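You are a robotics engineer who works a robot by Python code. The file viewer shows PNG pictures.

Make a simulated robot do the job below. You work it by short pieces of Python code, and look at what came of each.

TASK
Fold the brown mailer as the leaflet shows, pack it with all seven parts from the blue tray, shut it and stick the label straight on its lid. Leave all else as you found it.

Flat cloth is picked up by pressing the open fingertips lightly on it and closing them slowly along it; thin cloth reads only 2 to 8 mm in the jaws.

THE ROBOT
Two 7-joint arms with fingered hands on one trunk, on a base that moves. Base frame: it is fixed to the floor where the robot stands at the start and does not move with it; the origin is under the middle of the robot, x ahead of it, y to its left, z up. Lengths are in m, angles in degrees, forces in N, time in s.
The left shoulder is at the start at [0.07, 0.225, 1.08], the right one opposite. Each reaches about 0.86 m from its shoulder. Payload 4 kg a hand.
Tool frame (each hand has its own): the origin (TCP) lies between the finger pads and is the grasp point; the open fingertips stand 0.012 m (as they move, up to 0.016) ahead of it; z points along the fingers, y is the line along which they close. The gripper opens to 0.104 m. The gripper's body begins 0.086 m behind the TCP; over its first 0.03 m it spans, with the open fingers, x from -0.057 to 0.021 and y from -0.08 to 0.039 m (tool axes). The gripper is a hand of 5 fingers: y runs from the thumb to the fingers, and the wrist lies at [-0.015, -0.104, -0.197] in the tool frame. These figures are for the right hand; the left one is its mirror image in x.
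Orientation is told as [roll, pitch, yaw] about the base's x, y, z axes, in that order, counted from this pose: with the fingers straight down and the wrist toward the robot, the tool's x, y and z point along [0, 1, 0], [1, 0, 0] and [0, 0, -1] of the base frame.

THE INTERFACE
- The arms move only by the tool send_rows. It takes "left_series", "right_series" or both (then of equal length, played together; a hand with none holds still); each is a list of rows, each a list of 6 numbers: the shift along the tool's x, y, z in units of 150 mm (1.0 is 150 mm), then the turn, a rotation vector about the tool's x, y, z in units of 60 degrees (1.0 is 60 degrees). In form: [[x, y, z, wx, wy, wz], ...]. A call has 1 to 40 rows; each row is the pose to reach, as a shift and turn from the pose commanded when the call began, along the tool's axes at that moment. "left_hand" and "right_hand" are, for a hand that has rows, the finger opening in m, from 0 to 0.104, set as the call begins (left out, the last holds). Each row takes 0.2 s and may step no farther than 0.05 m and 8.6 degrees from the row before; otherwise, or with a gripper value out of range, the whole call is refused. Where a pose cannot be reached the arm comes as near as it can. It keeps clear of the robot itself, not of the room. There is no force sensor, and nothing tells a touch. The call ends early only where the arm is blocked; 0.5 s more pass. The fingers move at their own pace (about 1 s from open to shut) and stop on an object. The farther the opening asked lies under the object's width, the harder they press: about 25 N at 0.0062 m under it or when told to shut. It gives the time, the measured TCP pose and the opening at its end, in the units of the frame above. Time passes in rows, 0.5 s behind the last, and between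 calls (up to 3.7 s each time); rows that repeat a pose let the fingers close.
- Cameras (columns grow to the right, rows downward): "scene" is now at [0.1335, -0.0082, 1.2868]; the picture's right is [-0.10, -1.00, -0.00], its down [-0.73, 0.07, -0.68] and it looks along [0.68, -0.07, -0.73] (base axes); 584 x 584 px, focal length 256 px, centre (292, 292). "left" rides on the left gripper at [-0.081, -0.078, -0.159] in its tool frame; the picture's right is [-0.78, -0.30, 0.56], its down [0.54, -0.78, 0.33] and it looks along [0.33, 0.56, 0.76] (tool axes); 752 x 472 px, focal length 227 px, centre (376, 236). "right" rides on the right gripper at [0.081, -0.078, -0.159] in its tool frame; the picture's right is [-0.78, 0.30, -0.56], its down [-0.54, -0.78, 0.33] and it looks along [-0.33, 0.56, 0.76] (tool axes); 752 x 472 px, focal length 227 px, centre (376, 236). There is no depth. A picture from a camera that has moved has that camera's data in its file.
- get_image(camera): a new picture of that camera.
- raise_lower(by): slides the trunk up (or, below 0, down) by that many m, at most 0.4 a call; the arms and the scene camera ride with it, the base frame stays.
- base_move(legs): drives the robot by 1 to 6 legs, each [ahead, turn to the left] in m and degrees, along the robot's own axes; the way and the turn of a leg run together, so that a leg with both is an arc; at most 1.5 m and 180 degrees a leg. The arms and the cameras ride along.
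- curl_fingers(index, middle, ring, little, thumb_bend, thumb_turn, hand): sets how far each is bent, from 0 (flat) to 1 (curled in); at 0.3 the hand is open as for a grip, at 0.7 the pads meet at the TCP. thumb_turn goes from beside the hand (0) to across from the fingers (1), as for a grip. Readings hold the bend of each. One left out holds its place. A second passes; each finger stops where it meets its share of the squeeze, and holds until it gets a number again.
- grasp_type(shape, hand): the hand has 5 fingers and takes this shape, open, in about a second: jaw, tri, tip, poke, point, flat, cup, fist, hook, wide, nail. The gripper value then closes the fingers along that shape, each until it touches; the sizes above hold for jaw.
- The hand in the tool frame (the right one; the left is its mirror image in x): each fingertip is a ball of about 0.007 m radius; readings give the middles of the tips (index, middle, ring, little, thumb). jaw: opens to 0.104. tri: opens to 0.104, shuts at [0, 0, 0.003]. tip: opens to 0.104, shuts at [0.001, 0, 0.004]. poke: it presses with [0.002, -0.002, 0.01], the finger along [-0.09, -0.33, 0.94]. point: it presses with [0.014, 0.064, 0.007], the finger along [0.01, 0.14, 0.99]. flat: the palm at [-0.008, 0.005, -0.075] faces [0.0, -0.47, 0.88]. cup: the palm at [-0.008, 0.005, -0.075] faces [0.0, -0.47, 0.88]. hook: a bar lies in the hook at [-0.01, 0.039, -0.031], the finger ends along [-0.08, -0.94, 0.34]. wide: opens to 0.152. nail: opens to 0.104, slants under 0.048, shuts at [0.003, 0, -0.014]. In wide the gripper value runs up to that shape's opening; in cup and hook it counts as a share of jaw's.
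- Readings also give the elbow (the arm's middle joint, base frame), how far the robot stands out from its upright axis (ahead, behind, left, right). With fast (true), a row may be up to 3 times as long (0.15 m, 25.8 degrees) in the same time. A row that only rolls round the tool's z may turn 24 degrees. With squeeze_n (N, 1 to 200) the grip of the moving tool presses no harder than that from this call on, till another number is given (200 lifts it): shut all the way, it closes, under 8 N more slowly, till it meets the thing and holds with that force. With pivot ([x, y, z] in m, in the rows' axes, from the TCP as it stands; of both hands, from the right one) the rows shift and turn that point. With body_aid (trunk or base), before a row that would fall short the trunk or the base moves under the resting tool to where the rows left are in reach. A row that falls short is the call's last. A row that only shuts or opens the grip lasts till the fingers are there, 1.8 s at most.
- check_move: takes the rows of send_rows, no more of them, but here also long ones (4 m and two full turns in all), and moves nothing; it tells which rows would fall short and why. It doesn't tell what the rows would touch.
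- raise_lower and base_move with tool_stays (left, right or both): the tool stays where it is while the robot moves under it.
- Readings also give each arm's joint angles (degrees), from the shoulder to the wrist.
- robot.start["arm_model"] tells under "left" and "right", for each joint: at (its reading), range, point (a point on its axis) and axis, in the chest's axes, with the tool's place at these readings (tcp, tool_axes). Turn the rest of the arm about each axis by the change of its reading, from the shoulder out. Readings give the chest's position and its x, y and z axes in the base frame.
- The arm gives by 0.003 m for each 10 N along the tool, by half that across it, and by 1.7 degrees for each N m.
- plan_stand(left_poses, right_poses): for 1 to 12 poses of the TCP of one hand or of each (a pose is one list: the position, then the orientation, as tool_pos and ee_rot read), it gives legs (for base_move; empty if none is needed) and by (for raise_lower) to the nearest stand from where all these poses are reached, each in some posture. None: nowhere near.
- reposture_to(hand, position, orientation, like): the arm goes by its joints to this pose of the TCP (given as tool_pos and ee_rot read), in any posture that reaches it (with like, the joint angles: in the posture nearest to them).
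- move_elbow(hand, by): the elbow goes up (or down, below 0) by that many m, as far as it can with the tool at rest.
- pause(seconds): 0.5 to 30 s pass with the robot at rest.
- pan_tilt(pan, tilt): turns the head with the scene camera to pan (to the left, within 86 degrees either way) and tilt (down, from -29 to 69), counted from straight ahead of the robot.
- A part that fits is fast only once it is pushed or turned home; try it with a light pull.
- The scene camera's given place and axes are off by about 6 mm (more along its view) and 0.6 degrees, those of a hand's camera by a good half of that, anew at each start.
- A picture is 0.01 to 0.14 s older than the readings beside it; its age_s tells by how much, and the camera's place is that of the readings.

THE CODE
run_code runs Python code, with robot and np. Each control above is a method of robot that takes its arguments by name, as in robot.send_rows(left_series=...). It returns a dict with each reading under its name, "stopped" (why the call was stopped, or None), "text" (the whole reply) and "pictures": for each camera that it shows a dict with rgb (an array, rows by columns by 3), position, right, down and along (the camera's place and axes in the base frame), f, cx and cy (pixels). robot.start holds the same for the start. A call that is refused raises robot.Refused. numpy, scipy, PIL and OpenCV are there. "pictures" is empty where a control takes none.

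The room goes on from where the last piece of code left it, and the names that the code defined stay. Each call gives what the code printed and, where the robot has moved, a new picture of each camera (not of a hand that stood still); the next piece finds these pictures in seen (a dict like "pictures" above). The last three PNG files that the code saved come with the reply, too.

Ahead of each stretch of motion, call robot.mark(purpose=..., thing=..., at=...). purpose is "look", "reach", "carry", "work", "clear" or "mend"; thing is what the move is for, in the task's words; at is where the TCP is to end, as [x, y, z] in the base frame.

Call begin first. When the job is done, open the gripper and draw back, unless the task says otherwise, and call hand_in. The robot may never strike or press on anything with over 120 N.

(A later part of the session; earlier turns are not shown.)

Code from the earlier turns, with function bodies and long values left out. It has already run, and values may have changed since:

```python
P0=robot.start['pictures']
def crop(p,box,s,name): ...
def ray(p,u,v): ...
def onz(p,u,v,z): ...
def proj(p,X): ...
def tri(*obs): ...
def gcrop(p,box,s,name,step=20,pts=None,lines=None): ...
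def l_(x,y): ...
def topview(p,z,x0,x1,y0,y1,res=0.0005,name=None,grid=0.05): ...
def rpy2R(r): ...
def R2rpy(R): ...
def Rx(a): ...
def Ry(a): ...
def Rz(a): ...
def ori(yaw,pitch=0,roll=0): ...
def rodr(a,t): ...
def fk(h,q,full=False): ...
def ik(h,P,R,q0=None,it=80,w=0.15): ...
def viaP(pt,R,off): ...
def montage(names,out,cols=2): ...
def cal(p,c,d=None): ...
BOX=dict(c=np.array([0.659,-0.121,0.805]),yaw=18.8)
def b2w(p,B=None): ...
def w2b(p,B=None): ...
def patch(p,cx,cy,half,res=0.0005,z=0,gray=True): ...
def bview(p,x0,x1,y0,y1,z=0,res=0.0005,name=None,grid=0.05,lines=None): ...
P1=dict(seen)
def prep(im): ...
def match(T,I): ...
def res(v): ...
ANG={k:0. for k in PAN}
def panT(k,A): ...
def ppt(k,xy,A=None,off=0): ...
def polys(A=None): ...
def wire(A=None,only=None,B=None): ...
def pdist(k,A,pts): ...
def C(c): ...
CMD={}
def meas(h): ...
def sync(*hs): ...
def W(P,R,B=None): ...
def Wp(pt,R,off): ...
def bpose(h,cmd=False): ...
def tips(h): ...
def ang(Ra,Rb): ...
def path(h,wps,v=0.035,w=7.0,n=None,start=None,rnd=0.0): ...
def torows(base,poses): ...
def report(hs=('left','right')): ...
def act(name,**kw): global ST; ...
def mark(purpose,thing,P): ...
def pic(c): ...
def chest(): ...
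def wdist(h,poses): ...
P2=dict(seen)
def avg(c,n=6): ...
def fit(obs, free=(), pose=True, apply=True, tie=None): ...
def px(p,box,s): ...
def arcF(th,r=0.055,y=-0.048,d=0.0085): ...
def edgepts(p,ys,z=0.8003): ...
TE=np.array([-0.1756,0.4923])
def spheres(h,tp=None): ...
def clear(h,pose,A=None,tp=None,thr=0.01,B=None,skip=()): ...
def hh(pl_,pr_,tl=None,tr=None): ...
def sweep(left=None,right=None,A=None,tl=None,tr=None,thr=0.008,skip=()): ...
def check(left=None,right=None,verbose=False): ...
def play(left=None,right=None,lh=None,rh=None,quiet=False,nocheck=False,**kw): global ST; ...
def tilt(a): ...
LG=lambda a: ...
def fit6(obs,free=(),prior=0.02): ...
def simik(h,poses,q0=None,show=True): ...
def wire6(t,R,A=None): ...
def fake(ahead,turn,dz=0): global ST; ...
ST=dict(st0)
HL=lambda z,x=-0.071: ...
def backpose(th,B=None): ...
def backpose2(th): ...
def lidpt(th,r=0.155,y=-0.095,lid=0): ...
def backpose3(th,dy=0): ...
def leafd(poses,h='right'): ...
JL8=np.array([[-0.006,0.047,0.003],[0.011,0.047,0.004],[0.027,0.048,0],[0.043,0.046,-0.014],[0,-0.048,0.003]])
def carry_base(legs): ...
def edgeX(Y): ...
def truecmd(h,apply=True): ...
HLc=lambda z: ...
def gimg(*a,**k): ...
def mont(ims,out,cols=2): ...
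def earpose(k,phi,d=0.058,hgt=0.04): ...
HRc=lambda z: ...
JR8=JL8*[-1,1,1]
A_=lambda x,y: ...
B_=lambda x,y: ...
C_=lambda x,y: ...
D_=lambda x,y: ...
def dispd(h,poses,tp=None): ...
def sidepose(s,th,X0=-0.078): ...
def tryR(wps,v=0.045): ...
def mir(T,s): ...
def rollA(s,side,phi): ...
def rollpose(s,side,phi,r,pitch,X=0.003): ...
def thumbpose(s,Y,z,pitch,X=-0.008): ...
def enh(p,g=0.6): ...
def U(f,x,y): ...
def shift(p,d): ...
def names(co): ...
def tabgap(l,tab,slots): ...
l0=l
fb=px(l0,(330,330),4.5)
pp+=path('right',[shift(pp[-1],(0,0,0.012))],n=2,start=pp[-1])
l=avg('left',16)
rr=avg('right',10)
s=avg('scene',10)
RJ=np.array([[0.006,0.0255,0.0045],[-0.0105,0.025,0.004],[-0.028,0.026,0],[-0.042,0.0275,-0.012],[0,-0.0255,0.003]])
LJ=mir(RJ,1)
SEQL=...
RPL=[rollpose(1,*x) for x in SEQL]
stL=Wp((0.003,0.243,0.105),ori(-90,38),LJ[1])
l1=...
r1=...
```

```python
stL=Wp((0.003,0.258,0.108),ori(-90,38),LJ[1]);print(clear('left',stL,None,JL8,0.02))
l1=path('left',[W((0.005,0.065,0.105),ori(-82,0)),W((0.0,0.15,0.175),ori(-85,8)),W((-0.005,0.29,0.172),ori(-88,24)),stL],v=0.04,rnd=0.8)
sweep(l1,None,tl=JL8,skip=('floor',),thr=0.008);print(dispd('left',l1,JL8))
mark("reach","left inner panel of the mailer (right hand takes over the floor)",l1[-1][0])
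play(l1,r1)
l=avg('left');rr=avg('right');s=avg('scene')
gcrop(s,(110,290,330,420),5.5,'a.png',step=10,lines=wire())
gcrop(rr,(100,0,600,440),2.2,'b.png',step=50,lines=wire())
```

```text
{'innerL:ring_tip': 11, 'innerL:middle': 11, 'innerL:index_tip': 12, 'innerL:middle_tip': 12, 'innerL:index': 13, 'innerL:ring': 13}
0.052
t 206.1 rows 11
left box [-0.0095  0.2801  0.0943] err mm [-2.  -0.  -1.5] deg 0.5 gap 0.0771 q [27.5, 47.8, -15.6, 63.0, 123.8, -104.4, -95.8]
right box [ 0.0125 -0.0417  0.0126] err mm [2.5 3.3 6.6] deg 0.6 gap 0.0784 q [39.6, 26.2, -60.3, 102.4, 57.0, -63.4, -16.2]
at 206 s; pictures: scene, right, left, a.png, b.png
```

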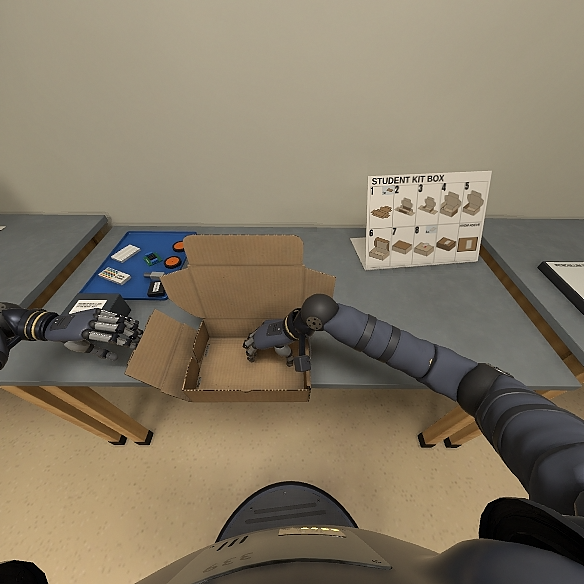

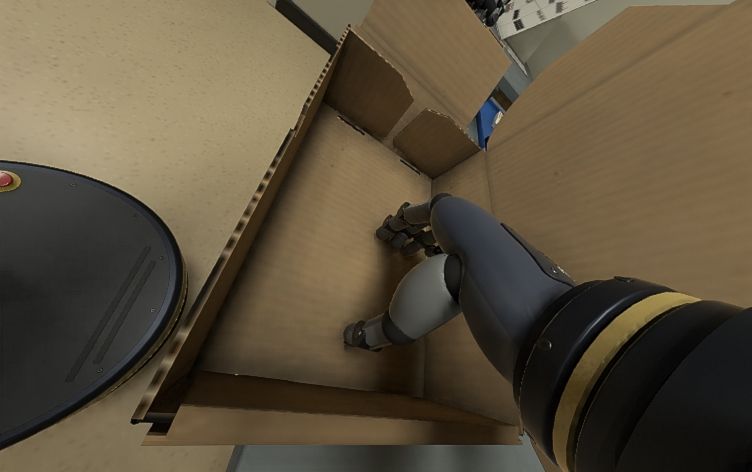

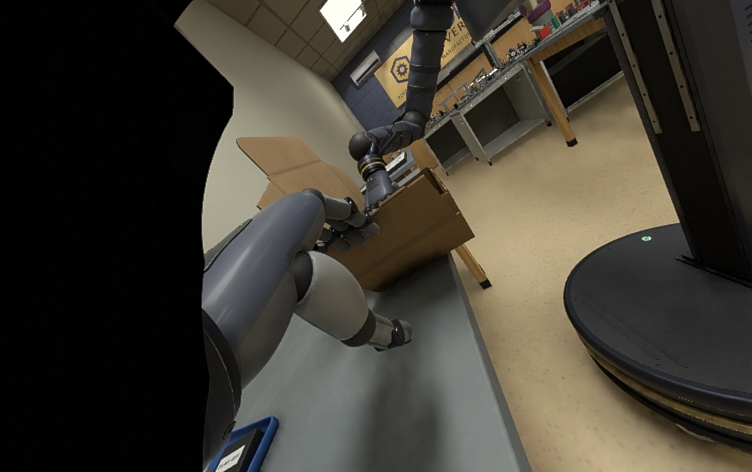

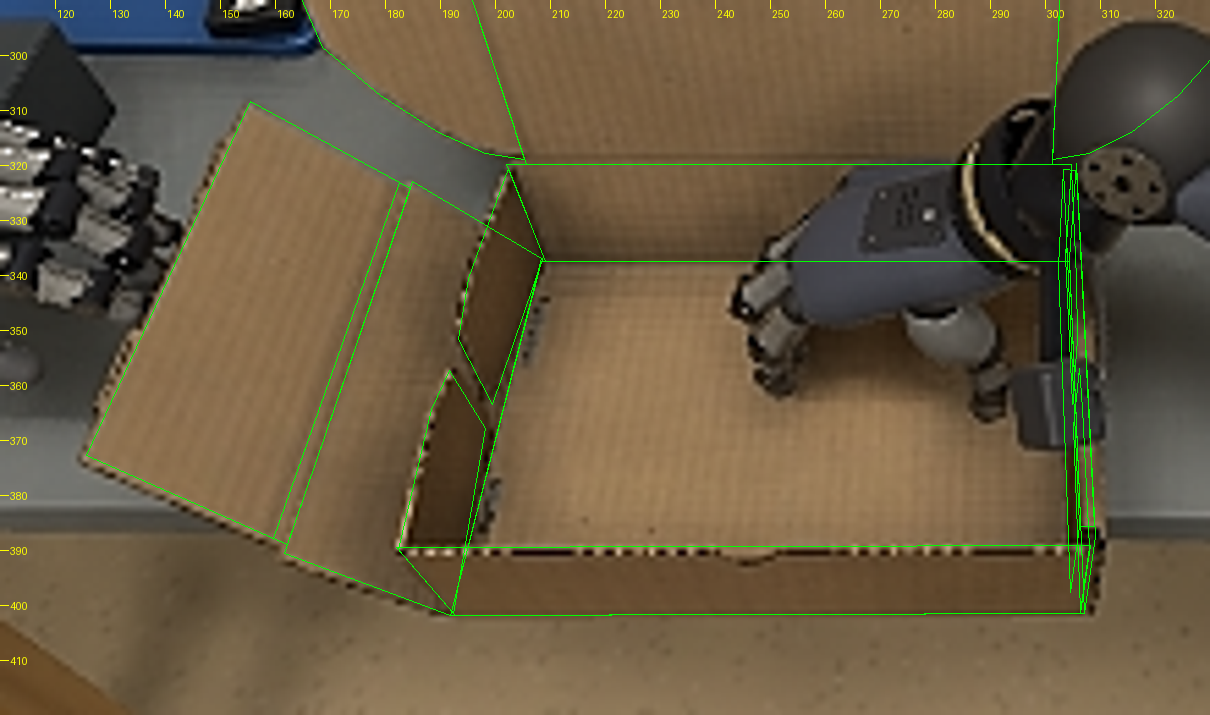

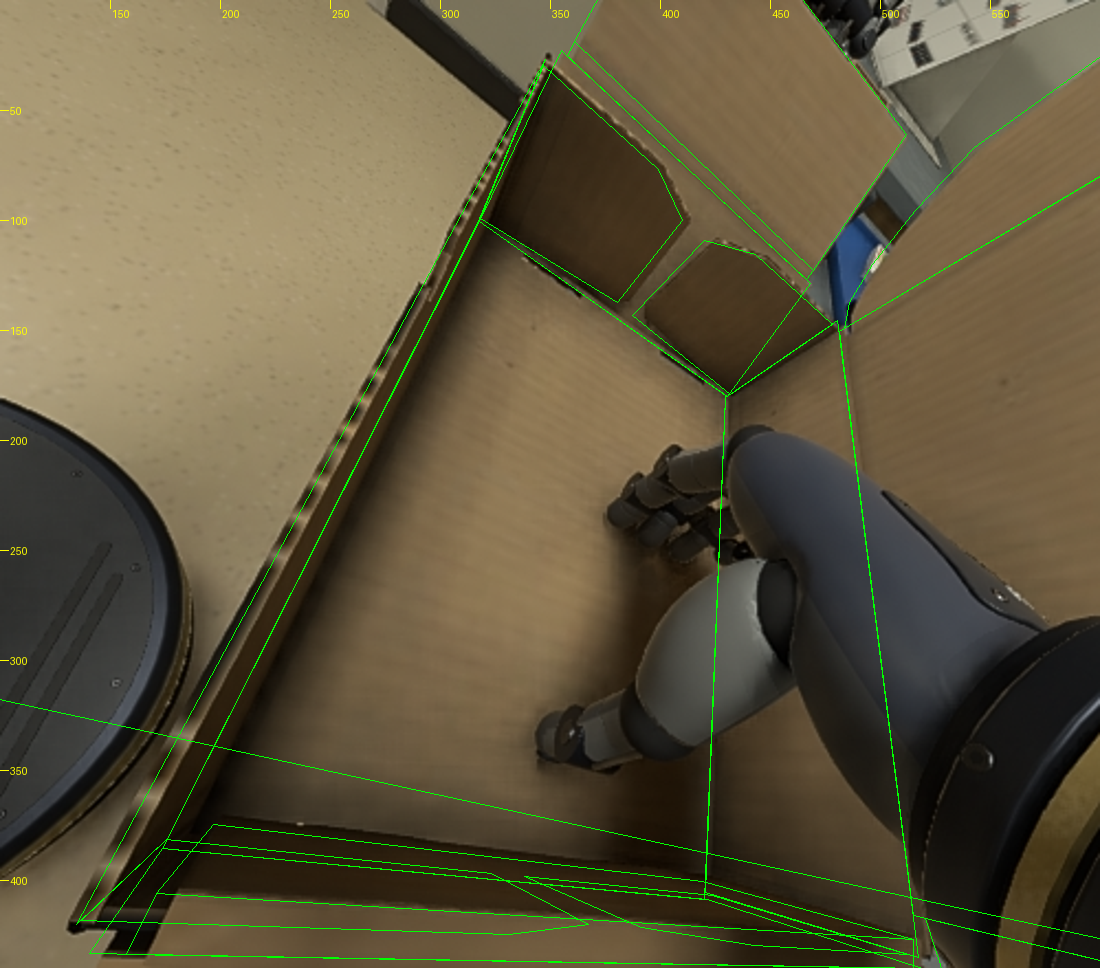

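```python
p1=path('left',RPL,v=0.021,w=6.5);print(len(p1))
mark("work","left inner panel of the mailer",p1[-1][0])
play(left=p1,lh=0.036)
print(ST['left_fingertips']);report(('right',))
l=avg('left');rr=avg('right');s=avg('scene')
gcrop(s,(130,290,330,420),5.5,'a.png',step=10,lines=wire(rollA(1,89,92)))
gcrop(enh(rr,0.8),(280,0,540,220),4.5,'b.png',step=50)
gcrop(l,(150,60,550,360),3,'c.png',step=50,lines=wire(rollA(1,89,92),only=('sideL','innerL','front')))
```

```text
12
t 209.0 rows 12
left box [-0.0101  0.1209  0.0903] err mm [-2.6 -1.1  2.2] deg 0.3 gap 0.0371 q [26.9, 46.2, -28.3, 99.4, 103.6, -79.4, -68.3]
[[-0.0058, 0.0258, 0.0038], [0.0111, 0.0265, 0.004], [0.0269, 0.0253, 0.0005], [0.0415, 0.0274, -0.0117], [0.001, -0.0259, 0.0036]]
right box [ 0.0107 -0.0423  0.0135] err mm [0.7 2.7 7.5] deg 0.6 gap 0.08 q [39.7, 26.3, -60.3, 102.5, 56.9, -63.5, -16.1]
at 209 s; pictures: scene, left, a.png, b.png, c.png
```

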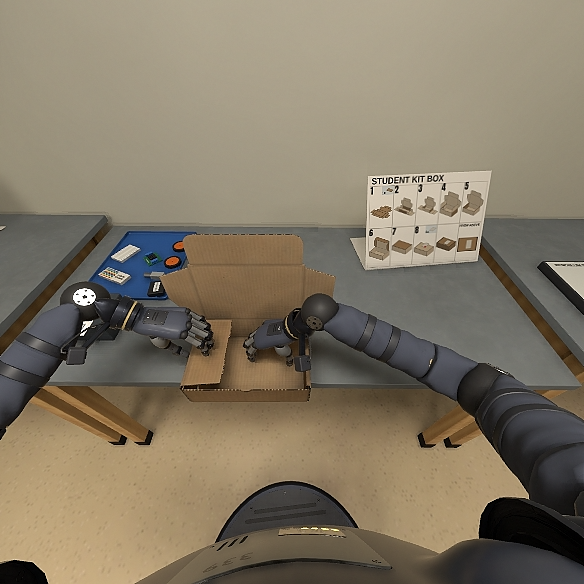

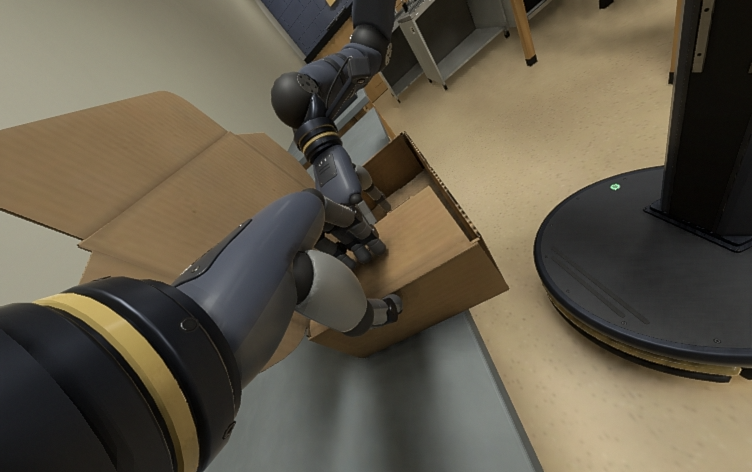

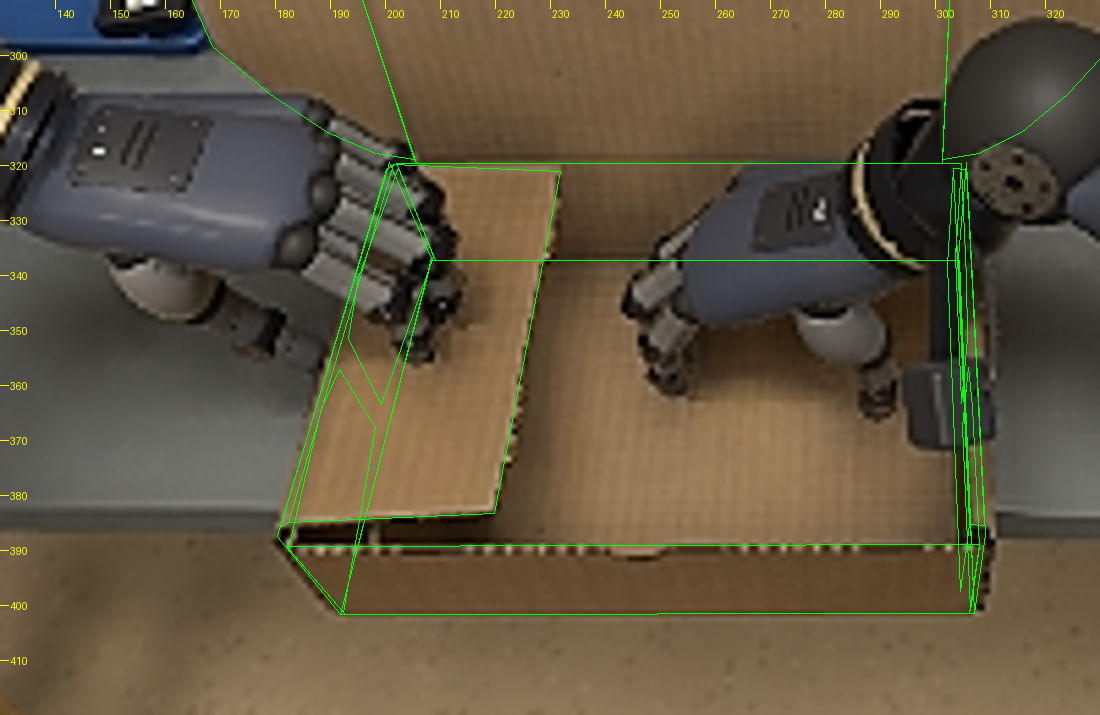

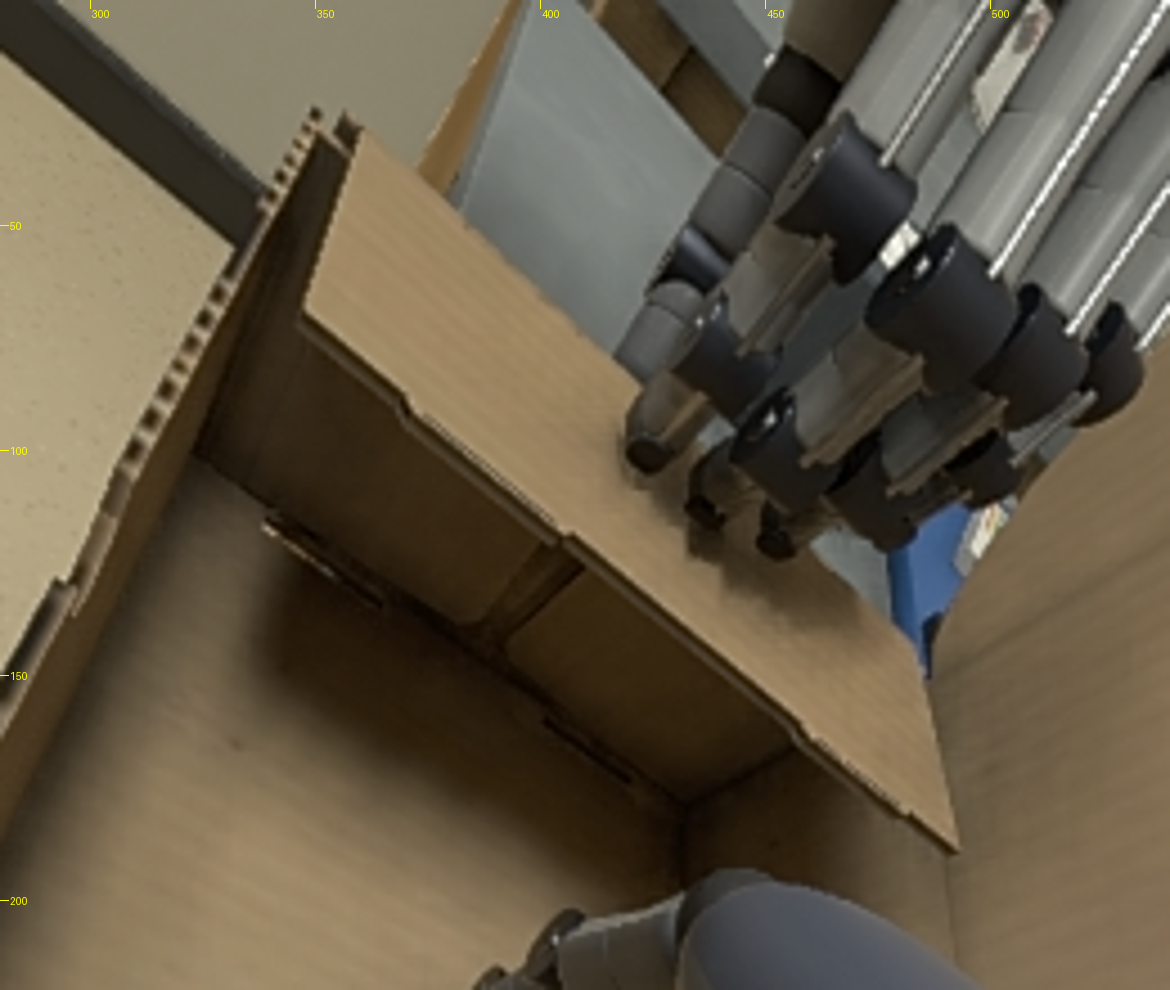

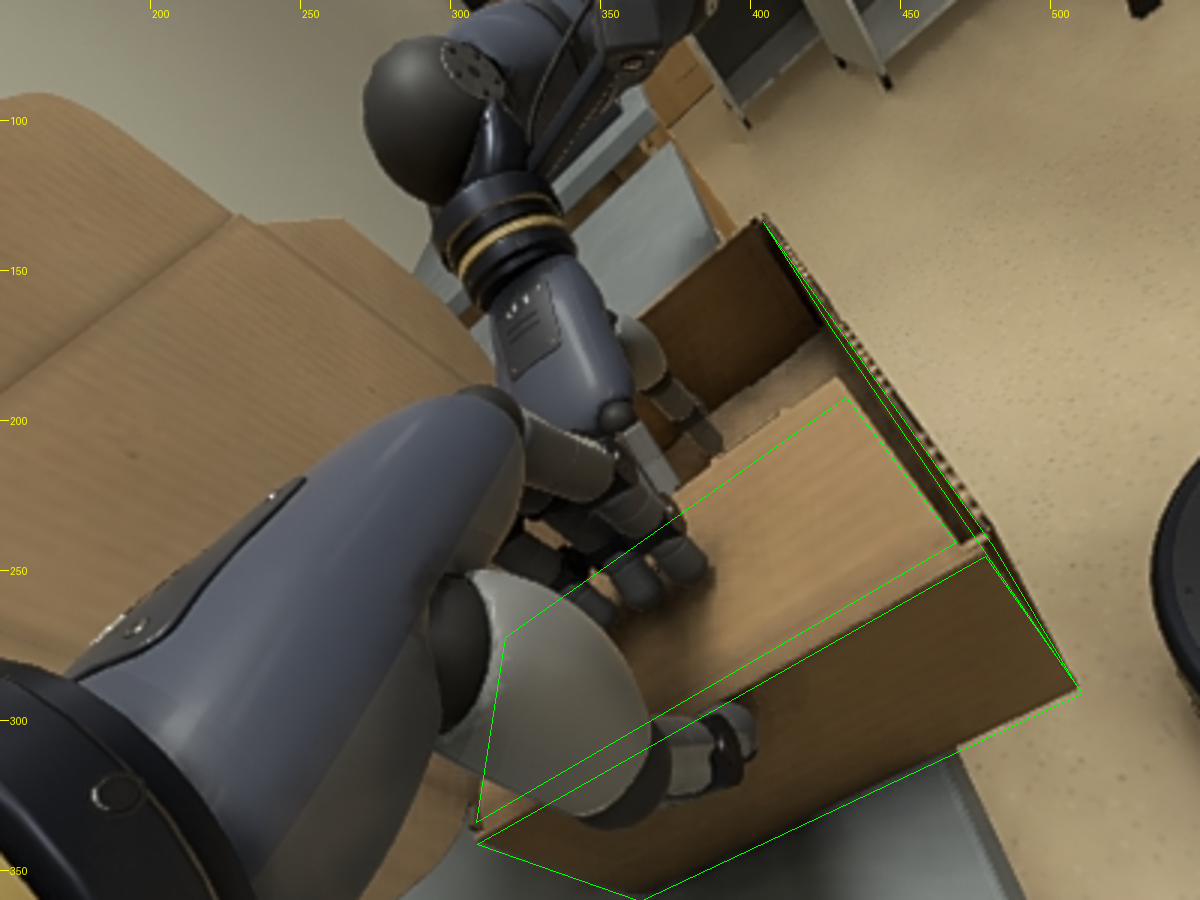

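```python
DPL=[thumbpose(1,*x) for x in [(0.1435,0.064,14),(0.143,0.052,10),(0.1425,0.040,6)]]+[W((-0.009,0.120,0.030),ori(-90,2,-3)),W((-0.010,0.1265,0.0205),ori(-90,-2,-6))]
print([np.round(w2b(p[0]),3) for p in DPL])
print(clear('left',DPL[-1],rollA(1,90,166),LJ,0.008,skip=('earFL','earBL')))
mark("work","left inner panel of the mailer",DPL[-1][0])
play(left=path('left',DPL,n=7))
print(ST['left_fingertips'])
rr=avg('right');gcrop(enh(rr,0.8),(280,0,540,220),4,'a.png',step=50)
act('curl_fingers',index=0.75,middle=0.75,ring=0.75,little=0.75,thumb_bend=0.7,hand='left')
print(ST['time_s'],ST['left_bend'],ST['left_fingertips'],ST['left_finger_gap']);report()
l=avg('left');rr=avg('right',10);s=avg('scene')
gcrop(enh(rr,0.7),(280,0,540,220),4.5,'b.png',step=50)
gcrop(s,(150,290,330,420),6,'c.png',step=10)
```

```text
[array([-0.008,  0.119,  0.073]), array([-0.008,  0.118,  0.059]), array([-0.008,  0.117,  0.046]), array([-0.009,  0.12 ,  0.03 ]), array([-0.01 ,  0.126,  0.02 ])]
{'innerL:middle_tip': -1, 'innerL:index_tip': 0, 'innerL:ring_tip': 1, 'floor:middle_tip': 5, 'innerL:index': 5, 'innerL:little_tip': 5, 'floor:index_tip': 6, 'floor:ring_tip': 7, 'innerL:middle': 7, 'innerL:ring': 8, 'table:middle_tip': 8}
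t 210.9 rows 7
left box [-0.013   0.1255  0.0218] err mm [-3.  -1.   1.3] deg 0.4 gap 0.0359 q [33.3, 42.1, -40.9, 96.9, 85.1, -83.6, -58.4]
[[-0.006, 0.0262, 0.0046], [0.0108, 0.0249, 0.0039], [0.0272, 0.0262, -0.0001], [0.0415, 0.0274, -0.0117], [0.001, -0.0259, 0.0036]]
212.2 [0.6, 0.61, 0.65, 0.69, 0.7, 1.0] [[-0.007, 0.0177, 0.0044], [0.0121, 0.0177, 0.0057], [0.0314, 0.0147, -0.0025], [0.0451, 0.0107, -0.0128], [-0.0004, -0.0136, 0.0053]] 0.0166
left box [-0.0136  0.128   0.0226] err mm [-3.6  1.5  2.1] deg 1.2 gap 0.0166 q [33.8, 41.9, -41.3, 96.6, 85.0, -84.6, -58.9]
right box [ 0.0122 -0.0424  0.013 ] err mm [2.2 2.6 7. ] deg 0.5 gap 0.0785 q [39.7, 26.2, -60.3, 102.4, 57.0, -63.6, -16.1]
at 213 s; pictures: scene, left, a.png, b.png, c.png
```

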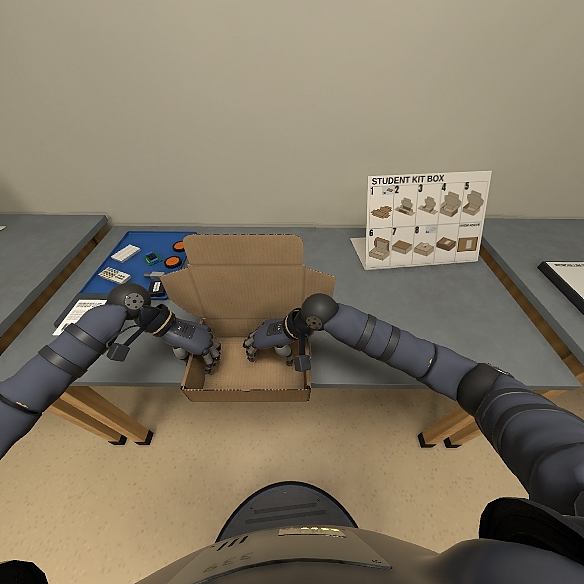

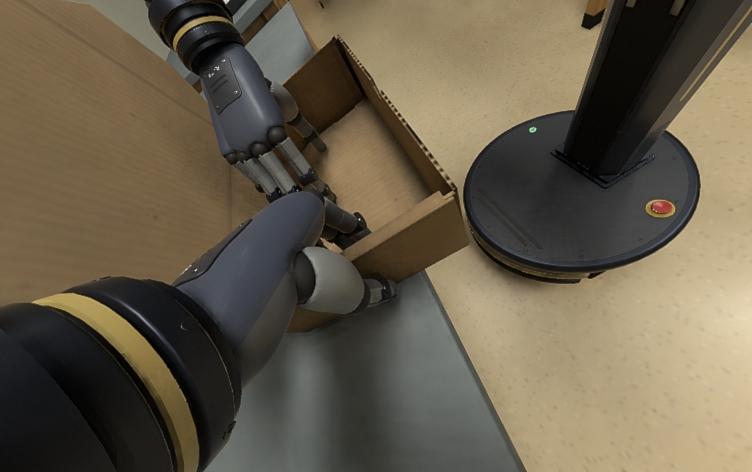

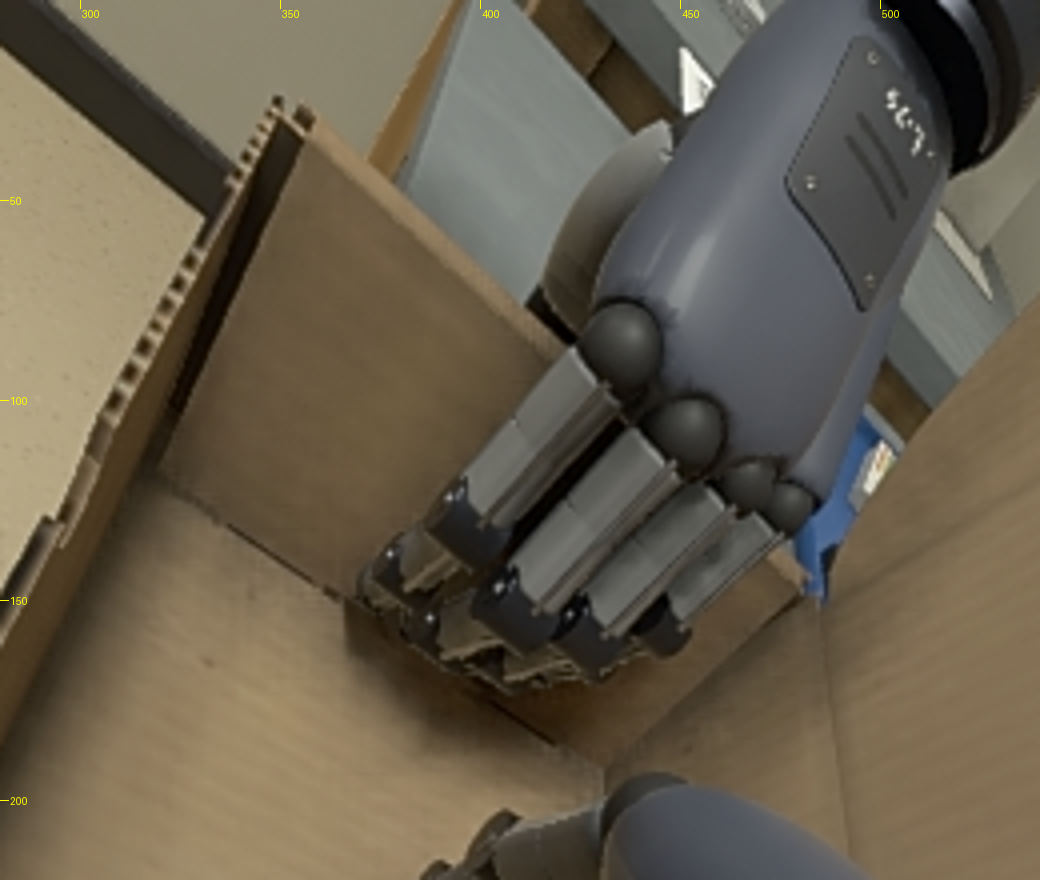

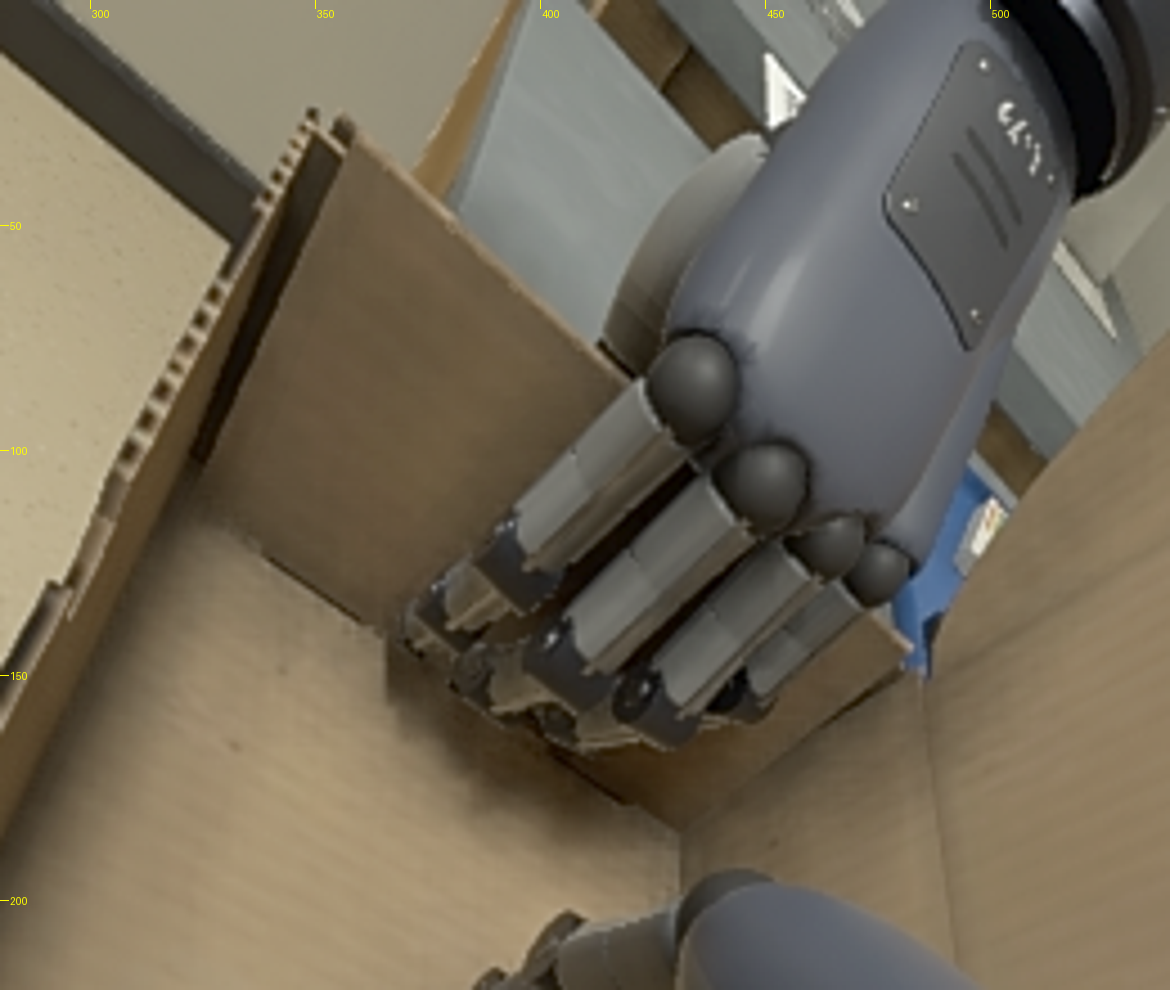

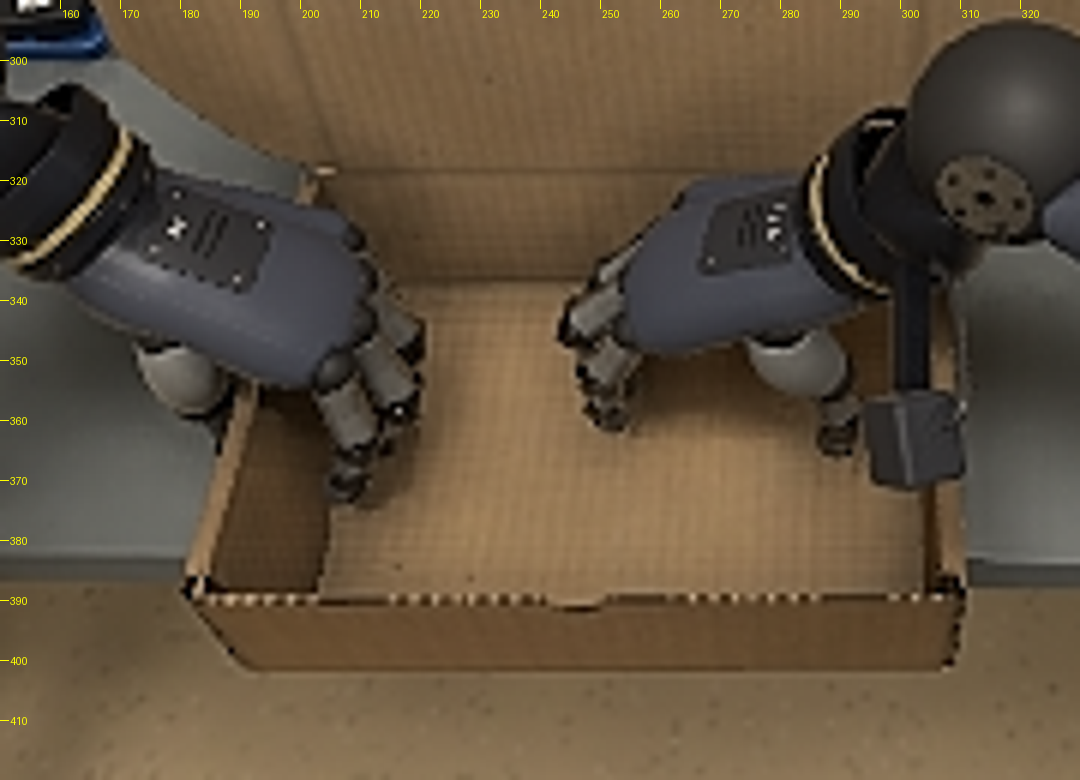

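```python
play(left=path('left',[shift(CMD['left'],(0,0.002,0.006))],n=3))
print(ST['time_s'],ST['left_bend'],ST['left_finger_gap'])
if ST['left_finger_gap']>0.0065:
    act('curl_fingers',index=0.78,middle=0.78,ring=0.78,little=0.78,hand='left')
print(ST['time_s'],ST['left_bend'],ST['left_fingertips'],ST['left_finger_gap']);report()
l=avg('left');rr=avg('right',10);s=avg('scene')
gcrop(enh(rr,0.7),(280,0,540,220),4.5,'b.png',step=50)
gcrop(s,(150,290,330,420),6,'c.png',step=10)
```

```text
t 213.4 rows 3
left box [-0.0137  0.1303  0.0235] err mm [-3.7  1.8 -3. ] deg 1.2 gap 0.0139 q [34.0, 42.2, -41.2, 96.4, 85.6, -85.0, -59.0]
213.4 [0.61, 0.62, 0.66, 0.69, 0.7, 1.0] 0.0139
214.7 [0.73, 0.72, 0.73, 0.74, 0.7, 1.0] [[-0.0069, 0.0015, 0.0002], [0.0126, 0.002, -0.0013], [0.0264, 0.002, -0.0074], [0.0402, 0.0012, -0.0175], [0.003, -0.0168, 0.0041]] 0.0075
left box [-0.0122  0.1283  0.0243] err mm [-2.2 -0.2 -2.2] deg 0.5 gap 0.0075 q [33.8, 42.2, -41.0, 96.8, 85.6, -84.5, -58.4]
right box [ 0.0128 -0.0418  0.0141] err mm [2.8 3.2 8.1] deg 0.5 gap 0.0794 q [39.8, 26.0, -60.3, 102.4, 56.9, -63.7, -15.9]
at 215 s; pictures: scene, left, b.png, c.png
```

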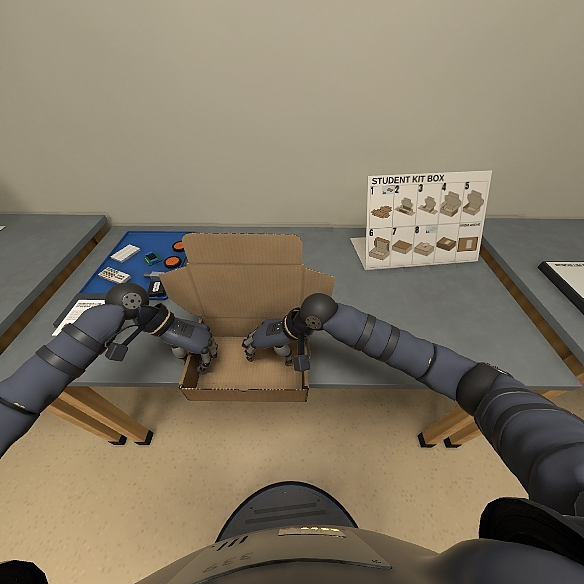

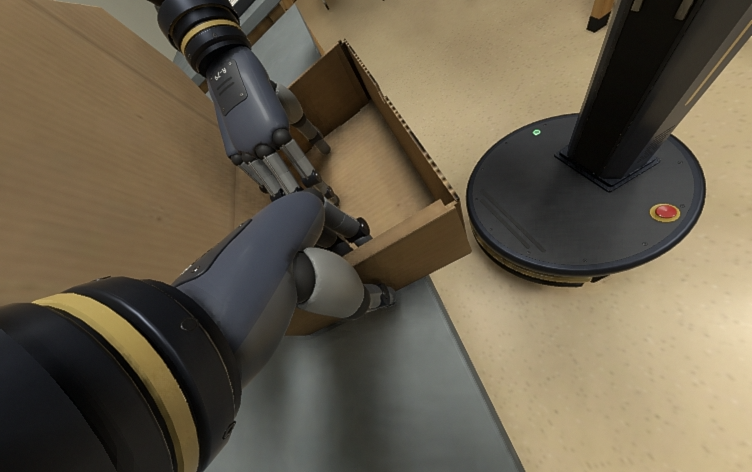

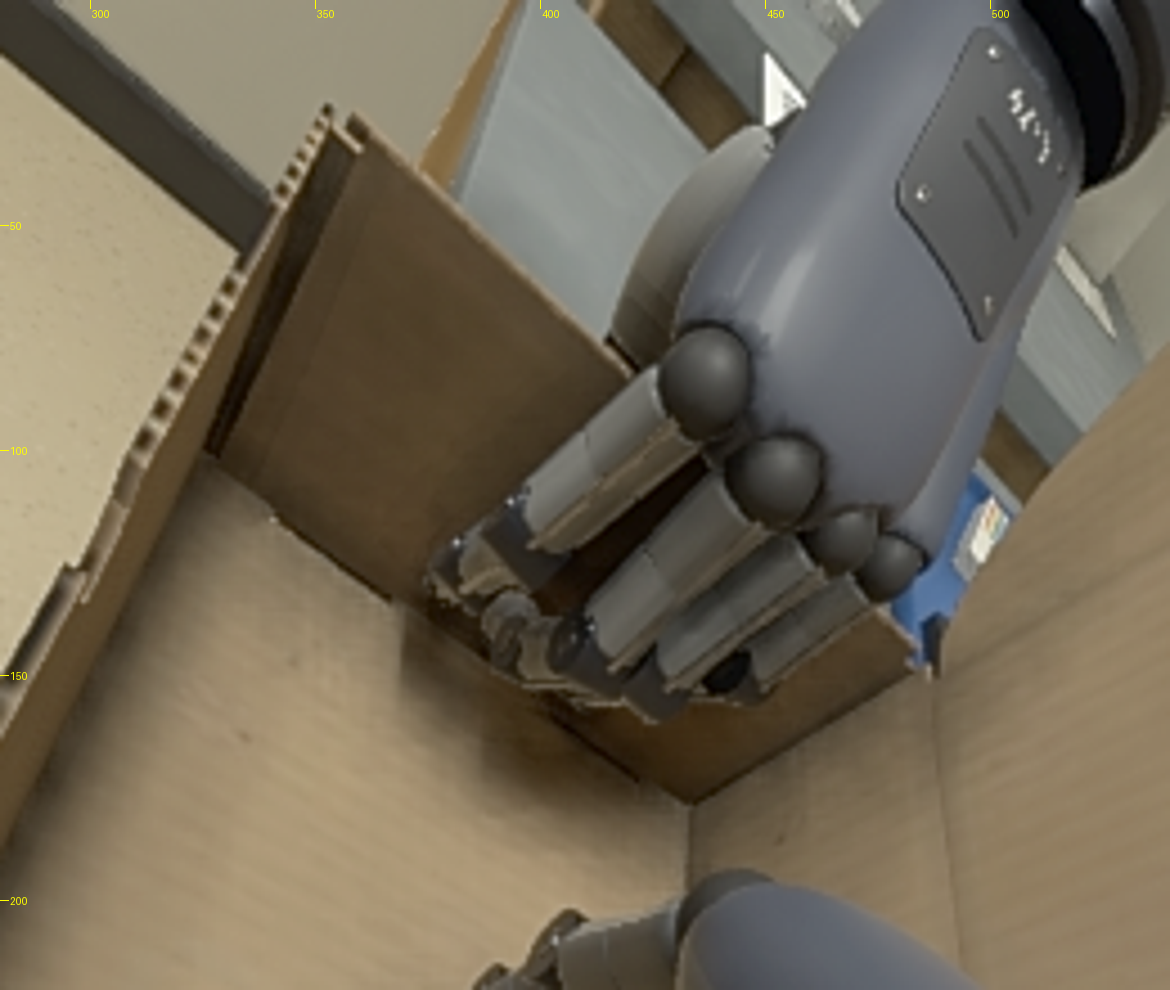

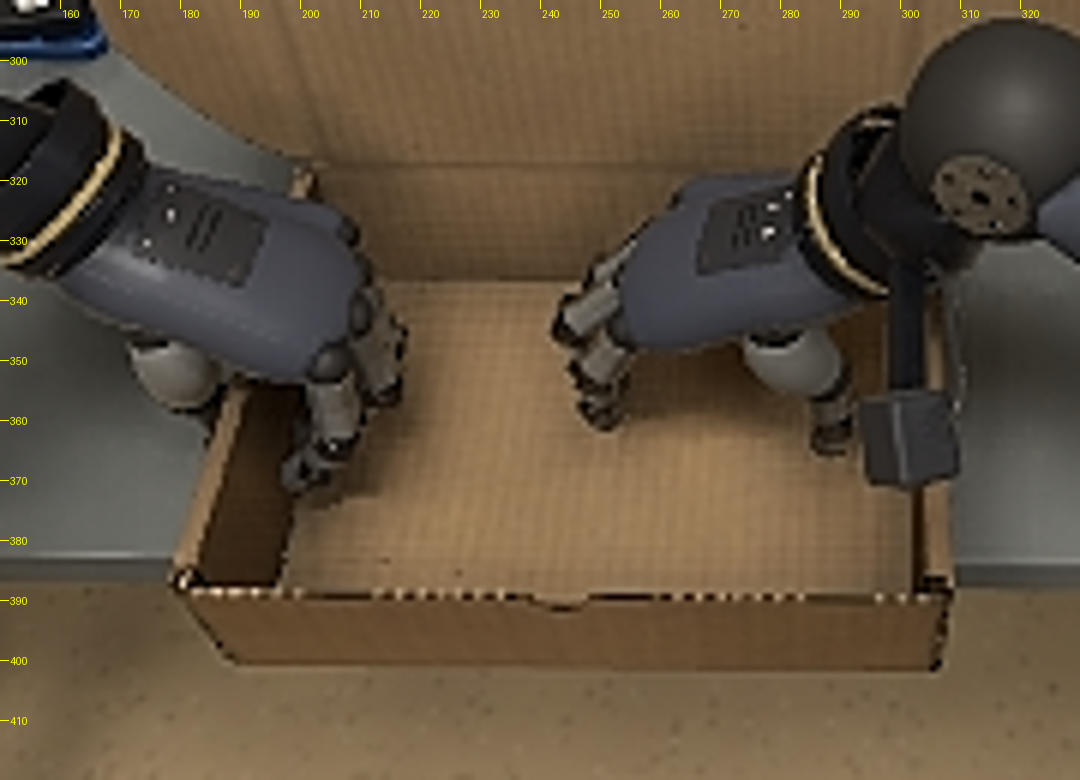

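```python
s=avg('scene',12)
gcrop(s,(60,220,200,345),8,'a.png',step=10)
print(ST['stands out'],ST['robot x, y, heading'],ST['chest position'],ST['trunk travel left (down, up)'],TE)
for n,(u,v) in dict(legL1=(118,440),legL2=(143,442),legR1=(424,444),legR2=(453,445)).items(): print(n,np.round(onz(s,u,v,0.0),3))
print('table corners',np.round(onz(s,580,386,0.8),3),np.round(onz(s,3,383,0.8),3),np.round(onz(s,112,227,0.8),3))
```

```text
[0.542, 0.27, 0.518, 0.428] [0.1467, -0.2823, 15.8] [0.1445, -0.2835, 1.1975] [-0.693, 0.247] [-0.1756  0.4923]
legL1 [0.442 0.622 0.   ]
legL2 [0.456 0.498 0.   ]
legR1 [ 0.694 -0.838  0.   ]
legR2 [ 0.715 -0.975  0.   ]
table corners [ 0.652 -0.898  0.8  ] [0.406 0.467 0.8  ] [1.054 0.648 0.8  ]
at 215 s; pictures: a.png
```

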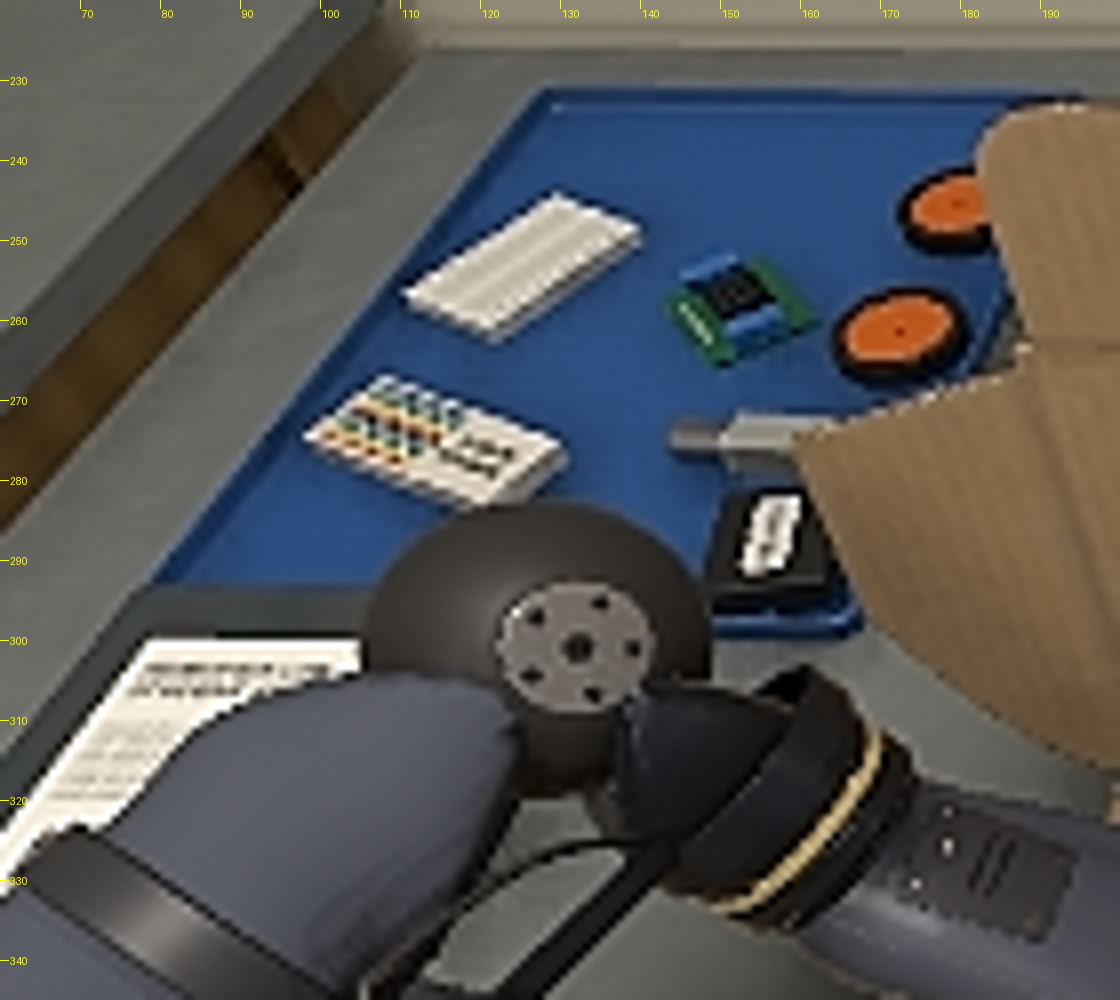

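```python
fa=px(s,(60,220),8)
for n,(x,y) in dict(bread=(522,265),jumper=(435,435),driver=(740,305),wheelA=(900,330),wheelB=(960,203),motor=(765,432),batt=(772,535)).items(): print(n,np.round(onz(*U(fa,x,y),0.818),3))
for x,y in [(540,90),(862,632)]: print(np.round(onz(*U(fa,x,y),0.812),3))
fs=px(s,(150,290),6)
obs=[fs(228,663,'floor',(-0.0875,0.133)),fs(940,670,'floor',(-0.0875,-0.133)),fs(178,590,'front',(-0.163,0.13)),fs(945,598,'front',(-0.163,-0.13))]
gcrop(s,(150,220,350,420),5.5,'a.png',step=10)
```

```text
bread [0.889 0.464 0.818]
jumper [0.781 0.43  0.818]
driver [0.881 0.353 0.818]
wheelA [0.879 0.275 0.818]
wheelB [0.969 0.293 0.818]
motor [0.808 0.298 0.818]
batt [0.754 0.263 0.818]
[1.023 0.549 0.812]
[0.717 0.207 0.812]
at 215 s; pictures: a.png
```

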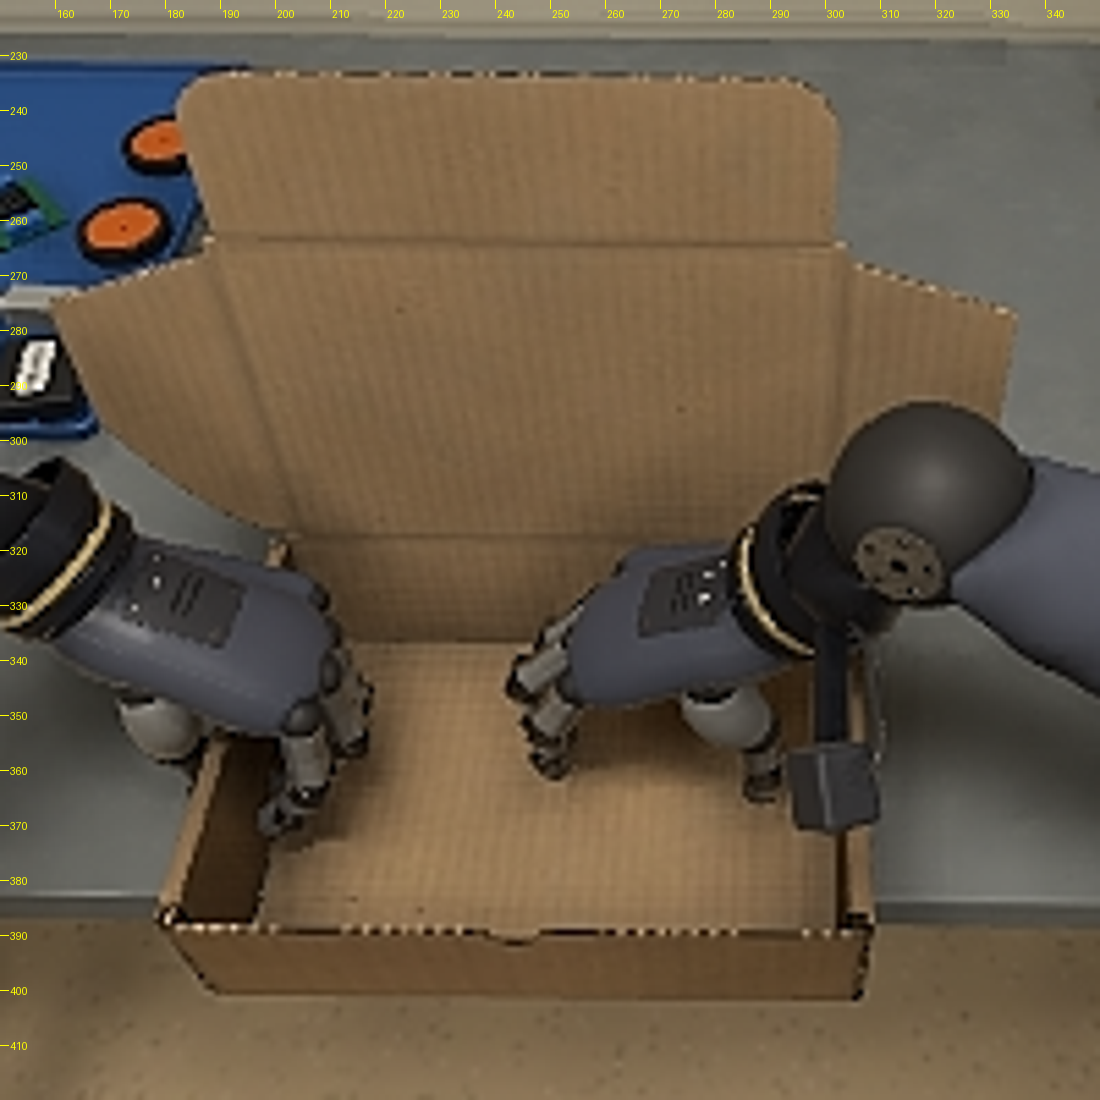

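```python
TB=dict(c=np.array([0,0,0.8003]),yaw=10.0)
def tb(P): return w2b(P,TB)
for n,z,pts in [('bread',0.012,[(405,297),(558,197),(640,235),(492,335)]),('jumper',0.016,[(305,437),(385,378),(565,447),(490,505)]),('driver',0.006,[(665,300),(757,255),(820,320),(722,368)]),('motor',0.02,[(670,433),(722,432),(735,415),(835,418)]),('batt',0.02,[(728,490),(810,490),(838,592),(706,592)]),('wheelA',0.022,[(838,340),(962,320),(900,290),(890,368)])]:
    q=np.array([tb(onz(*U(fa,x,y),0.8003+z)) for x,y in pts])[:,:2];e=np.roll(q,-1,0)-q
    print(n,np.round(q.mean(0),3),np.round(np.linalg.norm(e,axis=1),3),np.round(np.degrees(np.arctan2(e[:,1],e[:,0]))))
for i,pp_ in enumerate([P0,P1,P2]):
    try: print(i,type(pp_),list(pp_.keys())[:8])
    except Exception as e: print(e)
```

```text
bread [0.963 0.307] [0.083 0.058 0.08  0.057] [ -26. -119.  154.   63.]
jumper [0.842 0.288] [0.04  0.104 0.037 0.102] [ -22. -114.  156.   68.]
driver [0.94  0.202] [0.044 0.065 0.045 0.063] [ -41. -135.  137.   43.]
motor [0.849 0.163] [0.021 0.011 0.042 0.066] [-88.  -8. -92.  99.]
batt [0.783 0.126] [0.033 0.063 0.05  0.057] [ -89. -151.   91.   13.]
wheelA [0.909 0.116] [0.051 0.039 0.054 0.034] [ -74.   59. -166.   58.]
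0 <class 'dict'> ['scene', 'right', 'left']
1 <class 'dict'> ['scene', 'right', 'left']
2 <class 'dict'> ['scene', 'right', 'left']
at 215 s; pictures: none, as the robot has not moved
```

```python
fs=px(s,(150,220),5.5)
obs=[fs(214,993,'floor',(-0.0875,0.133)),fs(860,999,'floor',(-0.0875,-0.133)),fs(165,927,'front',(-0.163,0.13)),fs(866,933,'front',(-0.163,-0.13)),fs(207,238,'lid',(0.334,0.121)),fs(843,244,'lid',(0.334,-0.121)),fs(54,297,'dustL',(0.303,0.191)),fs(1016,312,'dustR',(0.303,-0.191)),fs(520,73,'tuck',(0.406,0.0)),fs(300,535,'back',(0.165,0.12))]
ANG.update(sideL=90,stripL=80,innerL=100,earFL=90,earBL=90)
fit(obs,free=('front','back','lid'))
gcrop(s,(150,220,350,420),5.5,'a.png',step=10,lines=wire())
P,R=meas('right')
for a_ in range(-2,26,3): print(a_,clear('right',(P,R),{'lid':a_},None,0.004,skip=('floor',)))
print(w2b(np.array(ST['right_elbow'])))
```

```text
c [ 0.5571 -0.1075  0.8003] yaw 9.9 {'front': 86.7, 'back': 86.8, 'lid': -1.7} res [ 1.1 -0.  -0.3  0.2  0.5 -0.1 -1.1  0.2  0.5 -0.1 -0.1  0.1  0.   0.5 -0.  -0.4 -3.2 -0.2  1.5  0.3]
-2 {'table:thumb_tip': 3, 'table:index_tip': 4, 'table:middle_tip': 4}
1 {'table:thumb_tip': 3, 'table:index_tip': 4, 'table:middle_tip': 4}
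4 {'table:thumb_tip': 3, 'table:index_tip': 4, 'table:middle_tip': 4}
7 {'table:thumb_tip': 3, 'table:index_tip': 4, 'table:middle_tip': 4}
10 {'table:thumb_tip': 3, 'table:index_tip': 4, 'table:middle_tip': 4}
13 {'table:thumb_tip': 3, 'table:index_tip': 4, 'table:middle_tip': 4}
16 {'table:thumb_tip': 3, 'dustR:wrist': 4, 'table:index_tip': 4, 'table:middle_tip': 4}
19 {'dustR:wrist': -4, 'table:thumb_tip': 3, 'table:index_tip': 4, 'table:middle_tip': 4}
22 {'dustR:wrist': -12, 'lid:wrist': -1, 'table:thumb_tip': 3, 'table:index_tip': 4, 'table:middle_tip': 4}
25 {'dustR:wrist': -20, 'lid:wrist': -7, 'tuck:wrist': -1, 'table:thumb_tip': 3, 'table:index_tip': 4, 'table:middle_tip': 4}
[-0.1267 -0.4273  0.1691]
at 215 s; pictures: a.png
```

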